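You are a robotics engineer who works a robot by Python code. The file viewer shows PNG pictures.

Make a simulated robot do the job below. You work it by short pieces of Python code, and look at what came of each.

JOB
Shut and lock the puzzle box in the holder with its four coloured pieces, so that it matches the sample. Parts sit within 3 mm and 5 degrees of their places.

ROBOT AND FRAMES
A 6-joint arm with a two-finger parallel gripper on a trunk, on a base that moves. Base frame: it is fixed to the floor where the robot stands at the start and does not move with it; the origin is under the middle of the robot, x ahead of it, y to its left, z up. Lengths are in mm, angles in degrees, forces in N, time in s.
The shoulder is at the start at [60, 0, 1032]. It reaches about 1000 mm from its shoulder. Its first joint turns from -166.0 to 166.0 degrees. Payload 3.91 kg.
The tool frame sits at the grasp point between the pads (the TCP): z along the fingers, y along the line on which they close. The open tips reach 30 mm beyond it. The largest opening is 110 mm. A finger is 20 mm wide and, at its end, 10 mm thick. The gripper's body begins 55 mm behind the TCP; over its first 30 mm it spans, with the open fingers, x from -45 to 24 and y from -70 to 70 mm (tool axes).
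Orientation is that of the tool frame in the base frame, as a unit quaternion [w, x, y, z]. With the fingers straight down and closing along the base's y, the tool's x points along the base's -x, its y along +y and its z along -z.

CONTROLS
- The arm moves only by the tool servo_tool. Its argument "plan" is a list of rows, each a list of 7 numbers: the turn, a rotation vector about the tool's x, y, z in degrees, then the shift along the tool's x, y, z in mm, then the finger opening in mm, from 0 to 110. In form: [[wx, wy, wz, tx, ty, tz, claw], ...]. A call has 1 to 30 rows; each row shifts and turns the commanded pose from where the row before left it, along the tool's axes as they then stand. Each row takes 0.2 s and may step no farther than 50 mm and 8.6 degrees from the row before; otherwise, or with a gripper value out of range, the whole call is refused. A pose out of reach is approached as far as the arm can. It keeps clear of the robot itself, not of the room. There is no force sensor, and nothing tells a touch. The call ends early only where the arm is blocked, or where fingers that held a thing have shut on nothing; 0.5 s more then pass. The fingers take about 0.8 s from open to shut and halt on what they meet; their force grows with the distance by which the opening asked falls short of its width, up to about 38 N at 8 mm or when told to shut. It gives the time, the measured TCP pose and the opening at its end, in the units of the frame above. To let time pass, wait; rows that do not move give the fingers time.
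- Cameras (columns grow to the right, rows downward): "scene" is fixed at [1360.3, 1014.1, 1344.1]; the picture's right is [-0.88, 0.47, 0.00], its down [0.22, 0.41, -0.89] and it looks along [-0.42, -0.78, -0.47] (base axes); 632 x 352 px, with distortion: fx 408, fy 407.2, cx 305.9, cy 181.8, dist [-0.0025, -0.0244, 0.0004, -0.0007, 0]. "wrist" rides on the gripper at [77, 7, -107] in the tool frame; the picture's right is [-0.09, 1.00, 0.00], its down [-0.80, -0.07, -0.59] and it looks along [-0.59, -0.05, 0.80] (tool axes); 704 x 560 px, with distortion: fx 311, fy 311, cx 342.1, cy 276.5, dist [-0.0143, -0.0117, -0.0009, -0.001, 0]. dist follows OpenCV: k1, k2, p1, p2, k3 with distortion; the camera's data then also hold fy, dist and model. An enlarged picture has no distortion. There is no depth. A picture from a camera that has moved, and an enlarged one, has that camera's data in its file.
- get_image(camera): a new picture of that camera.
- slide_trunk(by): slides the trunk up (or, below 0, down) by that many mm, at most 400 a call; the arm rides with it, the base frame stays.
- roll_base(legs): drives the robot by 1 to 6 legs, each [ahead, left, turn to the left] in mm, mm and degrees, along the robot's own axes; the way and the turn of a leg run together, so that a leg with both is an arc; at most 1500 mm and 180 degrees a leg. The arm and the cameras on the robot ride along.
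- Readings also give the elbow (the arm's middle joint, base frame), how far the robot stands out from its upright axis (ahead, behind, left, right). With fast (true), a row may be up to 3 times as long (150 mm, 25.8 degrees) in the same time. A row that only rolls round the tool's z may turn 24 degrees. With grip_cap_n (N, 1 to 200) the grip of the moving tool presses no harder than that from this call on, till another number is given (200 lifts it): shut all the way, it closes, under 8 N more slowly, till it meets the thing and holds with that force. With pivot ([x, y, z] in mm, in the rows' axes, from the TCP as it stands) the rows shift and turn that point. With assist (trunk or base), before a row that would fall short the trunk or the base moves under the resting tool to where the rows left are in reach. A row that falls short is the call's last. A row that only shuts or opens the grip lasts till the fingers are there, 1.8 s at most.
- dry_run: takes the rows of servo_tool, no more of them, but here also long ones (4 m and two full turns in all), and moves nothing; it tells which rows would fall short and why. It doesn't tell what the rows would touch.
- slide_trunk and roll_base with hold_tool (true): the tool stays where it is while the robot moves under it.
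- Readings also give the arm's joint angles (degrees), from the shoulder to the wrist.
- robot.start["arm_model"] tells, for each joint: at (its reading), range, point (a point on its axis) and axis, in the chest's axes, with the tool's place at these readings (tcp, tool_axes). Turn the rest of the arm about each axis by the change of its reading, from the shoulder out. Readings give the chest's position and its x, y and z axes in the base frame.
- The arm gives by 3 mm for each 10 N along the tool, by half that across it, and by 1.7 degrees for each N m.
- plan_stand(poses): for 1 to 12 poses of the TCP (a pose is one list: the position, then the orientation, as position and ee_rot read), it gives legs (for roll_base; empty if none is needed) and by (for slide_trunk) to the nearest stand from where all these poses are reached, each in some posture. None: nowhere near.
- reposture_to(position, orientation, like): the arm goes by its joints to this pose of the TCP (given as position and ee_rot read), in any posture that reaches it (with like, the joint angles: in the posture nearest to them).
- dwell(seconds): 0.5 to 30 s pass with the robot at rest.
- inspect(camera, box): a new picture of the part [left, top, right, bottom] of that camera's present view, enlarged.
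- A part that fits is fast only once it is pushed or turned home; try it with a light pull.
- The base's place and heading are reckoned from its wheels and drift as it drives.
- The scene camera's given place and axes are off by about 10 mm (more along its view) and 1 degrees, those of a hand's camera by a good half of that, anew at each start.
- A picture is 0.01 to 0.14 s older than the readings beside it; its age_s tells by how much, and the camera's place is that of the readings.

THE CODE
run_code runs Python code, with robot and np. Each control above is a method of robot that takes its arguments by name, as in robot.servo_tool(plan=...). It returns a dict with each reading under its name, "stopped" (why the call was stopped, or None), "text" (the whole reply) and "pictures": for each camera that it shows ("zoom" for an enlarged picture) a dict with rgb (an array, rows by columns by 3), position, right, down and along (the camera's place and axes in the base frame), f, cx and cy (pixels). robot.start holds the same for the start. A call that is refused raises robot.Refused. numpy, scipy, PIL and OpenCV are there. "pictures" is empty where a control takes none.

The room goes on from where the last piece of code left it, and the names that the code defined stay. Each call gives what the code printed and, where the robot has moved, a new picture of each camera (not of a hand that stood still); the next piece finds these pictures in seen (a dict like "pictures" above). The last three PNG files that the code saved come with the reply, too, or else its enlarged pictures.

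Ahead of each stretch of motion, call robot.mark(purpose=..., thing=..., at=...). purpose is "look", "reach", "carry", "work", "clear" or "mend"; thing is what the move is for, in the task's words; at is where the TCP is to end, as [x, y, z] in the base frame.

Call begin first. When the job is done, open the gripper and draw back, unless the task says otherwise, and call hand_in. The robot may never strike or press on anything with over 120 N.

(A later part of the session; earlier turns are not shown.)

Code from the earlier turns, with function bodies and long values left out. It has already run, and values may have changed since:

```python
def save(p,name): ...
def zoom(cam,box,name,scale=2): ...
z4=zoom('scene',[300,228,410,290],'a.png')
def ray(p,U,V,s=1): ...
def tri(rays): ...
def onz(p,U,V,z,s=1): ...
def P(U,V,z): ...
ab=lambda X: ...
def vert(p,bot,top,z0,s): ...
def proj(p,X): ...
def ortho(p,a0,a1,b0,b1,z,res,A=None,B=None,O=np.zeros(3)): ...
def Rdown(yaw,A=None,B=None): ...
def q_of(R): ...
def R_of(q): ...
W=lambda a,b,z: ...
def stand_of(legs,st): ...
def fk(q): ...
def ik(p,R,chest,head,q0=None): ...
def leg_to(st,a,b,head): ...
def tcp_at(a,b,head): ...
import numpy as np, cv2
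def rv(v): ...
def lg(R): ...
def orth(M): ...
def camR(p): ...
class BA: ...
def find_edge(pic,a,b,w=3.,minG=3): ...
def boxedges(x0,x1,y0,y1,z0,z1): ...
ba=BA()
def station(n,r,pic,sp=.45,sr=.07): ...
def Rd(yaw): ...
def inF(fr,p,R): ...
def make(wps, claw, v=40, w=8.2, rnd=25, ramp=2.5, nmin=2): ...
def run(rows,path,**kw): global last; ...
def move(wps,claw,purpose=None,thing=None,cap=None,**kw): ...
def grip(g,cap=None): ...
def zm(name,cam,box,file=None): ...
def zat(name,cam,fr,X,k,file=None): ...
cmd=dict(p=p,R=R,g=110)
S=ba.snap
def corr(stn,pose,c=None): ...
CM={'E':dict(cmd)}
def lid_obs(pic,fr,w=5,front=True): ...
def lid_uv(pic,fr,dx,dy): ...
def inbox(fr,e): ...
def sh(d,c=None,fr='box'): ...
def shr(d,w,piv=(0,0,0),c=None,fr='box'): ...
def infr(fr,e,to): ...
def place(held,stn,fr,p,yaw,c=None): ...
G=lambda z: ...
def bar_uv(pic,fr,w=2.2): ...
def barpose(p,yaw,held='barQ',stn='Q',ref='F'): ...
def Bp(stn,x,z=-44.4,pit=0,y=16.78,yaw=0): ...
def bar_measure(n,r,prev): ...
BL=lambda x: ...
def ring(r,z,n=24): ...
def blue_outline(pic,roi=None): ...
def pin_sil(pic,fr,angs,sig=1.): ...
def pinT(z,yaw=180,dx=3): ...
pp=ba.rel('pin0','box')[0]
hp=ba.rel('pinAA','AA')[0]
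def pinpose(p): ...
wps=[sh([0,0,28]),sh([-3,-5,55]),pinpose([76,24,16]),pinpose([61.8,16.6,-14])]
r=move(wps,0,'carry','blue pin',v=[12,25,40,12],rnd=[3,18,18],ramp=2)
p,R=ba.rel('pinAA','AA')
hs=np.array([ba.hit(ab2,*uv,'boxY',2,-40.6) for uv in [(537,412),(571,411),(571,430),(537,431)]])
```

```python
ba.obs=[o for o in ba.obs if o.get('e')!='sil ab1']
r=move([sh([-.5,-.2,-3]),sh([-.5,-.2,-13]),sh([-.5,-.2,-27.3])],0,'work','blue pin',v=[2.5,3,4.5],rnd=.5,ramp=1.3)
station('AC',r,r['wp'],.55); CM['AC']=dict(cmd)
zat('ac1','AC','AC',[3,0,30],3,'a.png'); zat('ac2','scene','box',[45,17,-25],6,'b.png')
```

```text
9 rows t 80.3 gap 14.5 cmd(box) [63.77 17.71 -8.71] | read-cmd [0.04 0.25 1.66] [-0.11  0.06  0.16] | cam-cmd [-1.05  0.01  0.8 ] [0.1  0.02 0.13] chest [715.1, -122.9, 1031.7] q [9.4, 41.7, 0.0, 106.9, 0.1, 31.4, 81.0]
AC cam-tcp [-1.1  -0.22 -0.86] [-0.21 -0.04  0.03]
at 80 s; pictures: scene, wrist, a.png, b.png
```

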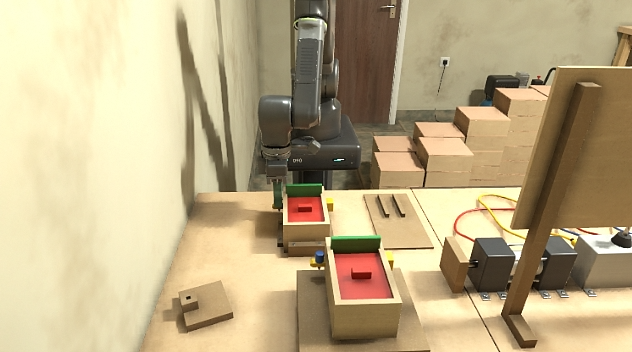

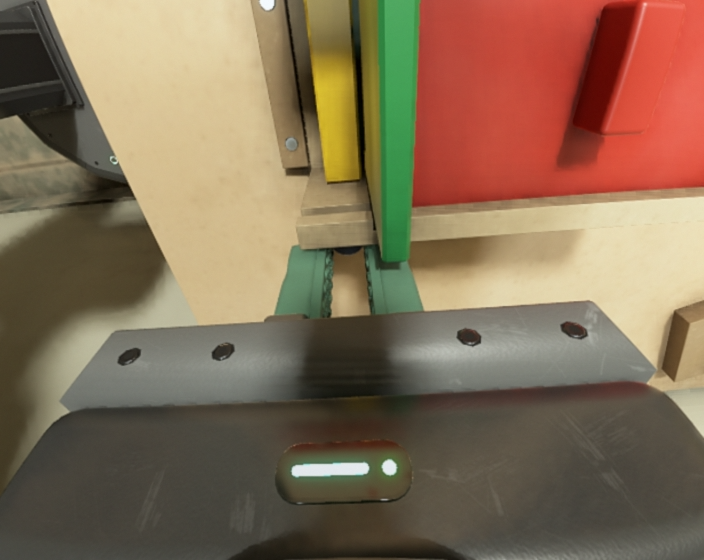

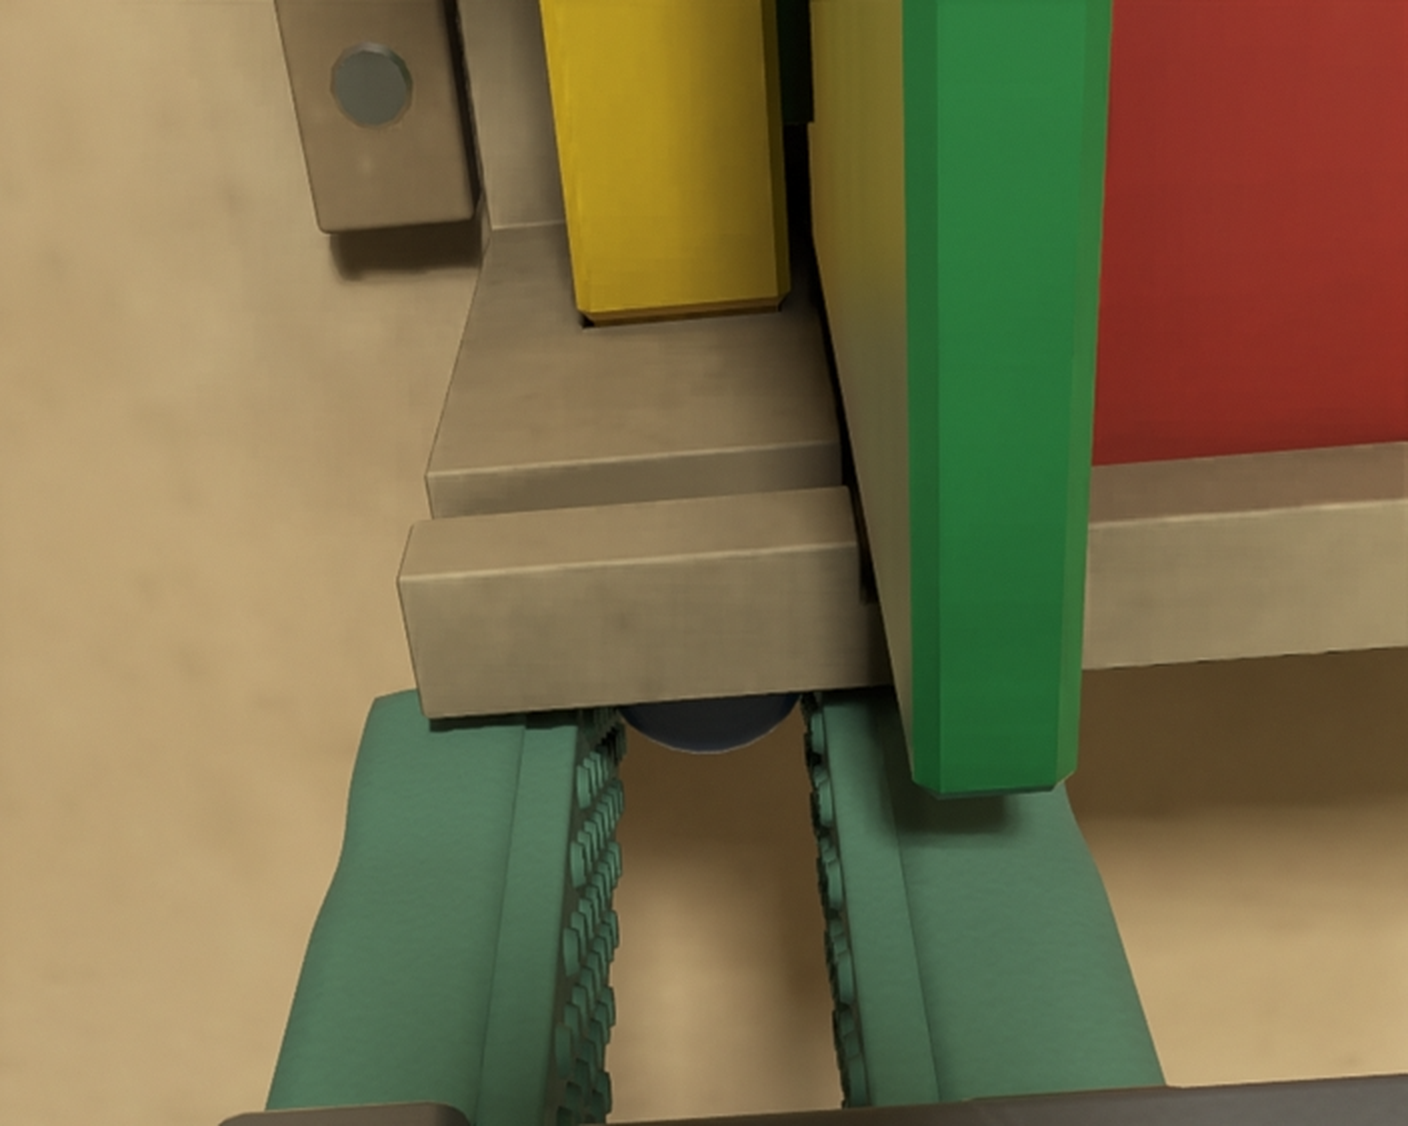

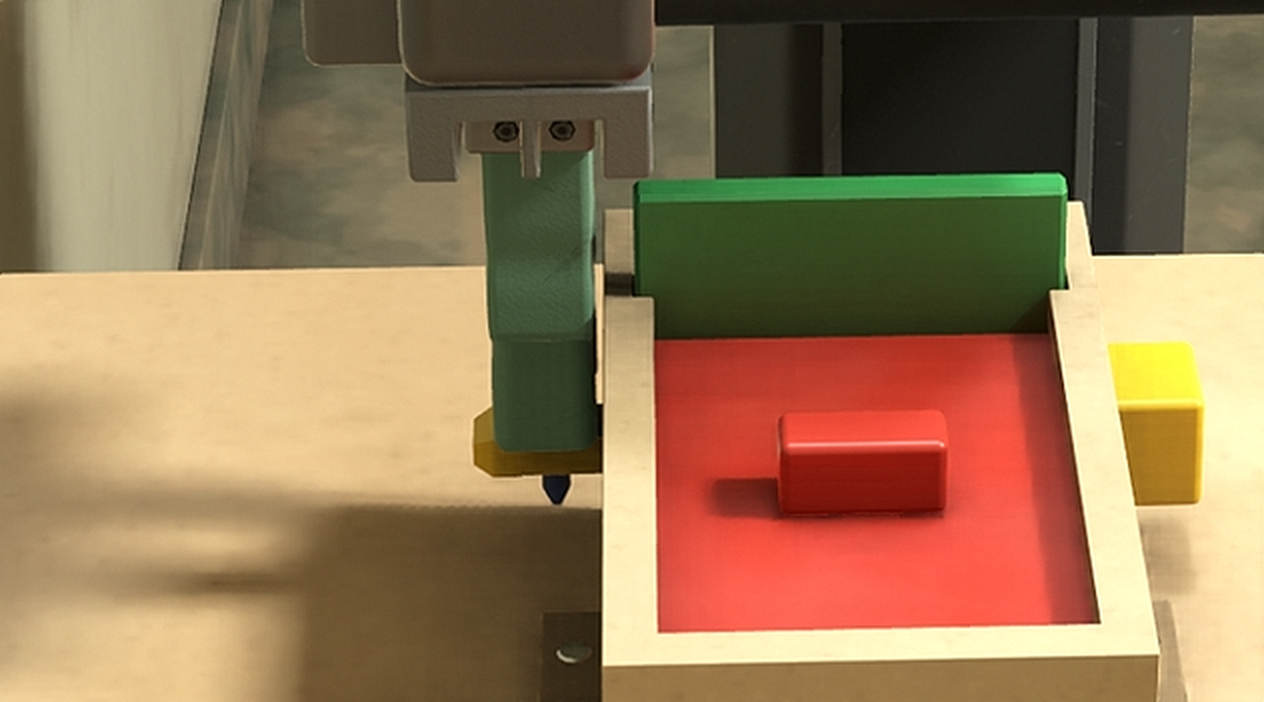

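```python
end=sh([8,-35,150])
robot.mark(purpose='clear',thing='blue pin',at=end[0].round().tolist())
r=grip(44)
r=move([sh([3,0,35]),end],44,v=[14,30],rnd=15,ramp=2)
station('AD',r,r['wp'],.55)
zat('ad1','AD','box',[5,50,-20],2.4,'a.png'); zat('ad2','scene','box',[0,40,-20],6,'b.png'); zm('ad3','scene',[215,175,455,345],'c.png')
```

```text
1 rows t 81.2 gap 44.4 cmd(box) [63.77 17.71 -8.71] | read-cmd [ 0.04  0.47 -1.04] [-0.11  0.06  0.16] | cam-cmd [-0.14 -0.49  0.01] [0.01 0.02 0.2 ] chest [715.1, -122.9, 1031.6] q [9.4, 41.8, 0.0, 106.8, 0.2, 31.4, 81.0]
8 rows t 83.3 gap 44.4 cmd(box) [ 71.77 -17.29 141.29] | read-cmd [-1.08 -1.05  0.57] [-0.11  0.06  0.16] | cam-cmd [-1.02 -1.65  0.34] [0.02 0.08 0.16] chest [714.9, -123.4, 1031.6] q [11.5, 20.0, 0.0, 105.9, 0.1, 54.2, 79.0]
AD cam-tcp [ 0.05 -0.6  -0.23] [-0.13  0.01  0.  ]
at 83 s; pictures: scene, wrist, a.png, b.png, c.png
```

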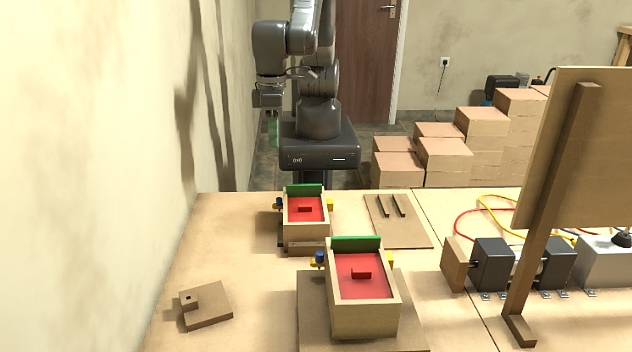

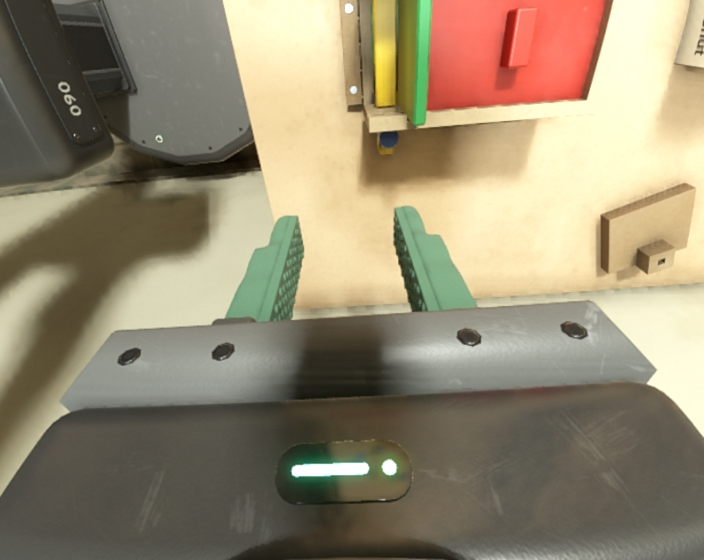

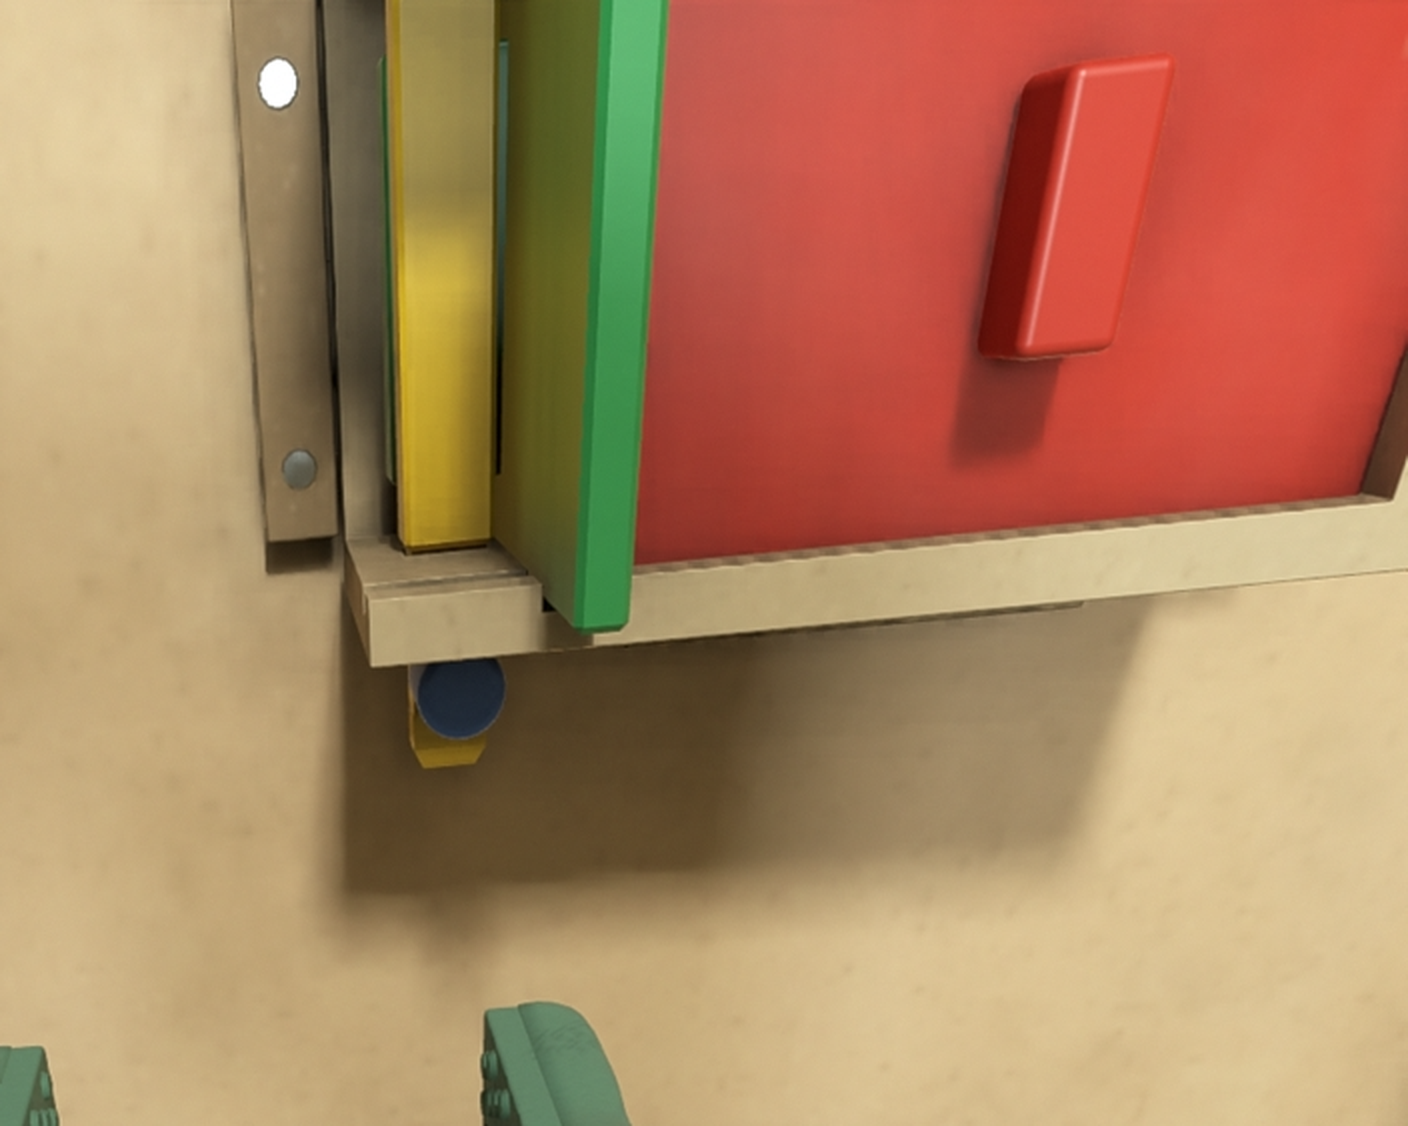

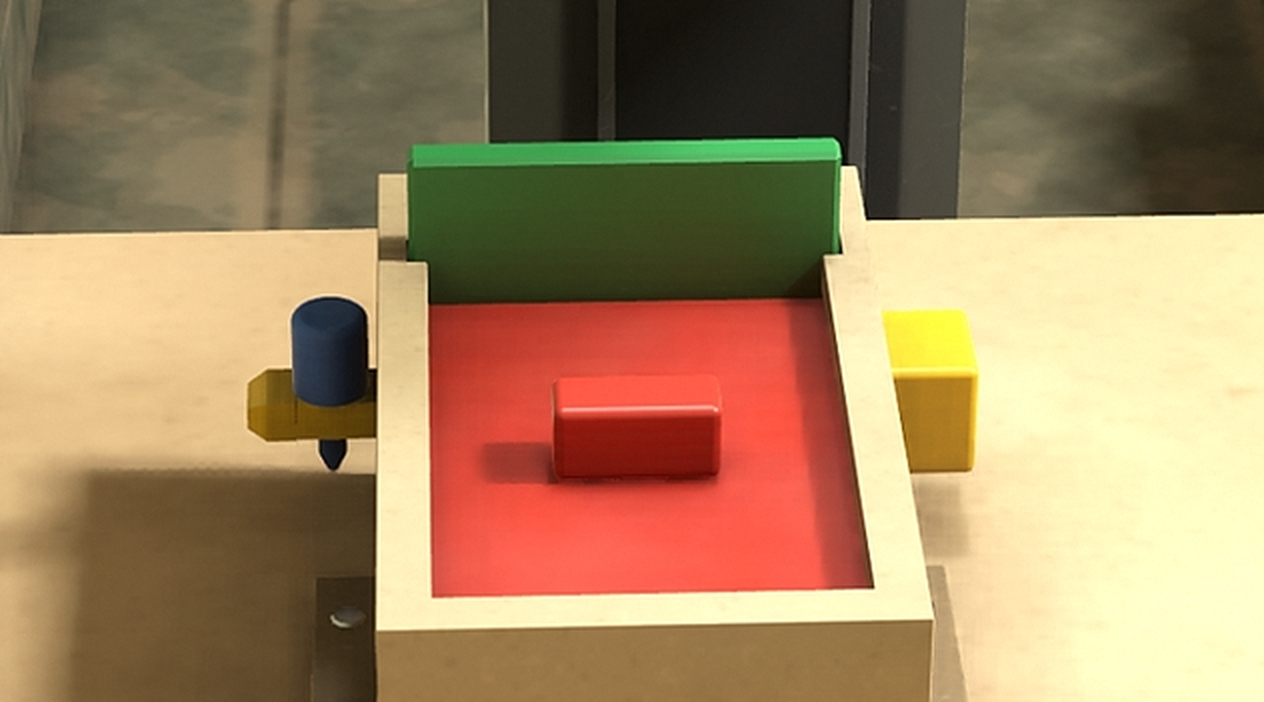

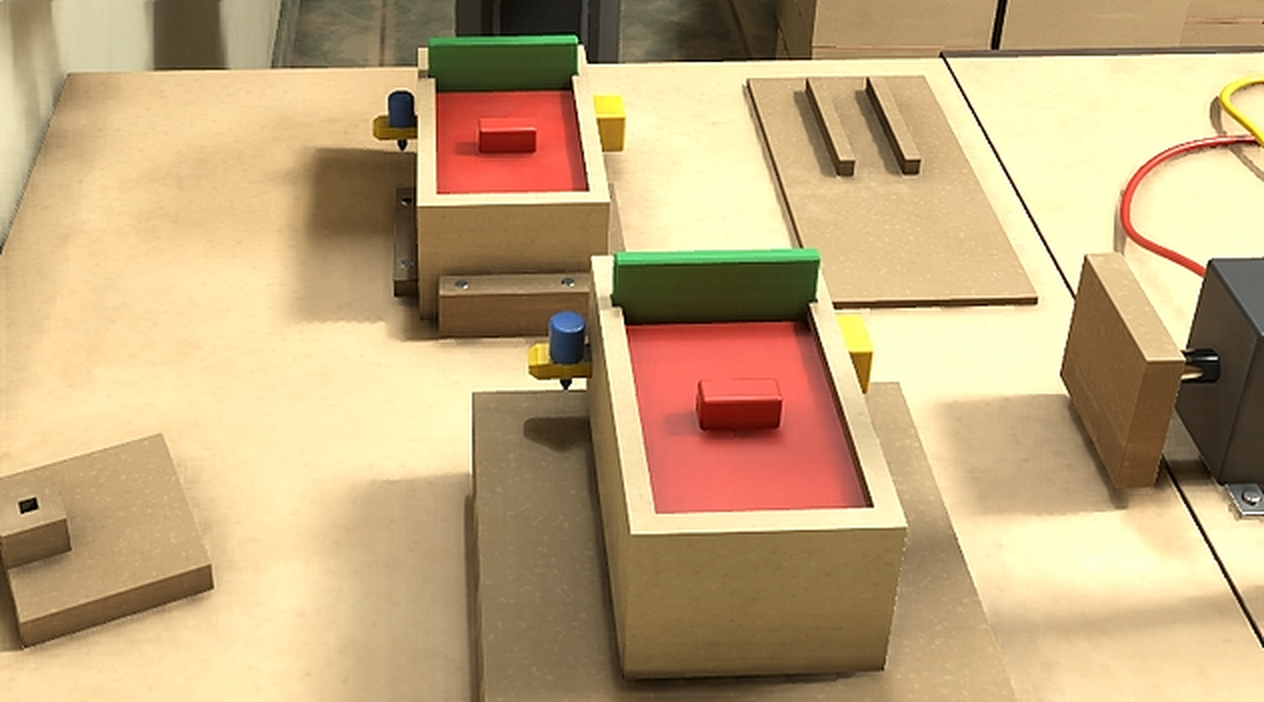

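```python
ba.solve(it=4,show=9)
for n,a,b,ax,v in [('knob R',(562,478),(600,585),2,-8.8),('knob L',(714,475),(808,579),2,-8.8),('gate R',(416,166),(372,126),1,36),('gate L',(836,160),(922,115),1,36),('bar tip',(248,416),(123,404),1,20.5),('bar head',(978,373),(1073,362),1,28.6),('pin top',(329,315),(231,281),1,16.8),('pin tip',(333,471),(226,470),1,16.8)]:
    x=ba.hit(ad2,*a,'boxY',ax,v); y=ba.hit(z4,*b,'smp',ax,v); print(n,x,y,'diff',round(float(np.linalg.norm(x-y)),2))
```

```text
rms 0.59 n 990
knob R [ 14.72 103.39  -8.8 ] [ 14.91 103.79  -8.8 ] diff 0.44
knob L [-14.25 103.38  -8.8 ] [-14.98 103.63  -8.8 ] diff 0.77
gate R [41.66 36.   22.02] [41.87 36.   22.13] diff 0.24
gate L [-42.23  36.    21.79] [-42.4   36.    22.05] diff 0.31
bar tip [ 77.63  20.5  -45.69] [ 78.13  20.5  -43.9 ] diff 1.86
bar head [-73.74  28.6  -33.47] [-73.6  28.6 -33. ] diff 0.5
pin top [ 60.29  16.8  -23.74] [ 60.89  16.8  -22.31] diff 1.55
pin tip [ 60.39  16.8  -62.09] [ 60.8   16.8  -61.39] diff 0.8
at 83 s; pictures: none, as the robot has not moved
```

Request:
hand_in()

```text
Handed in.
```

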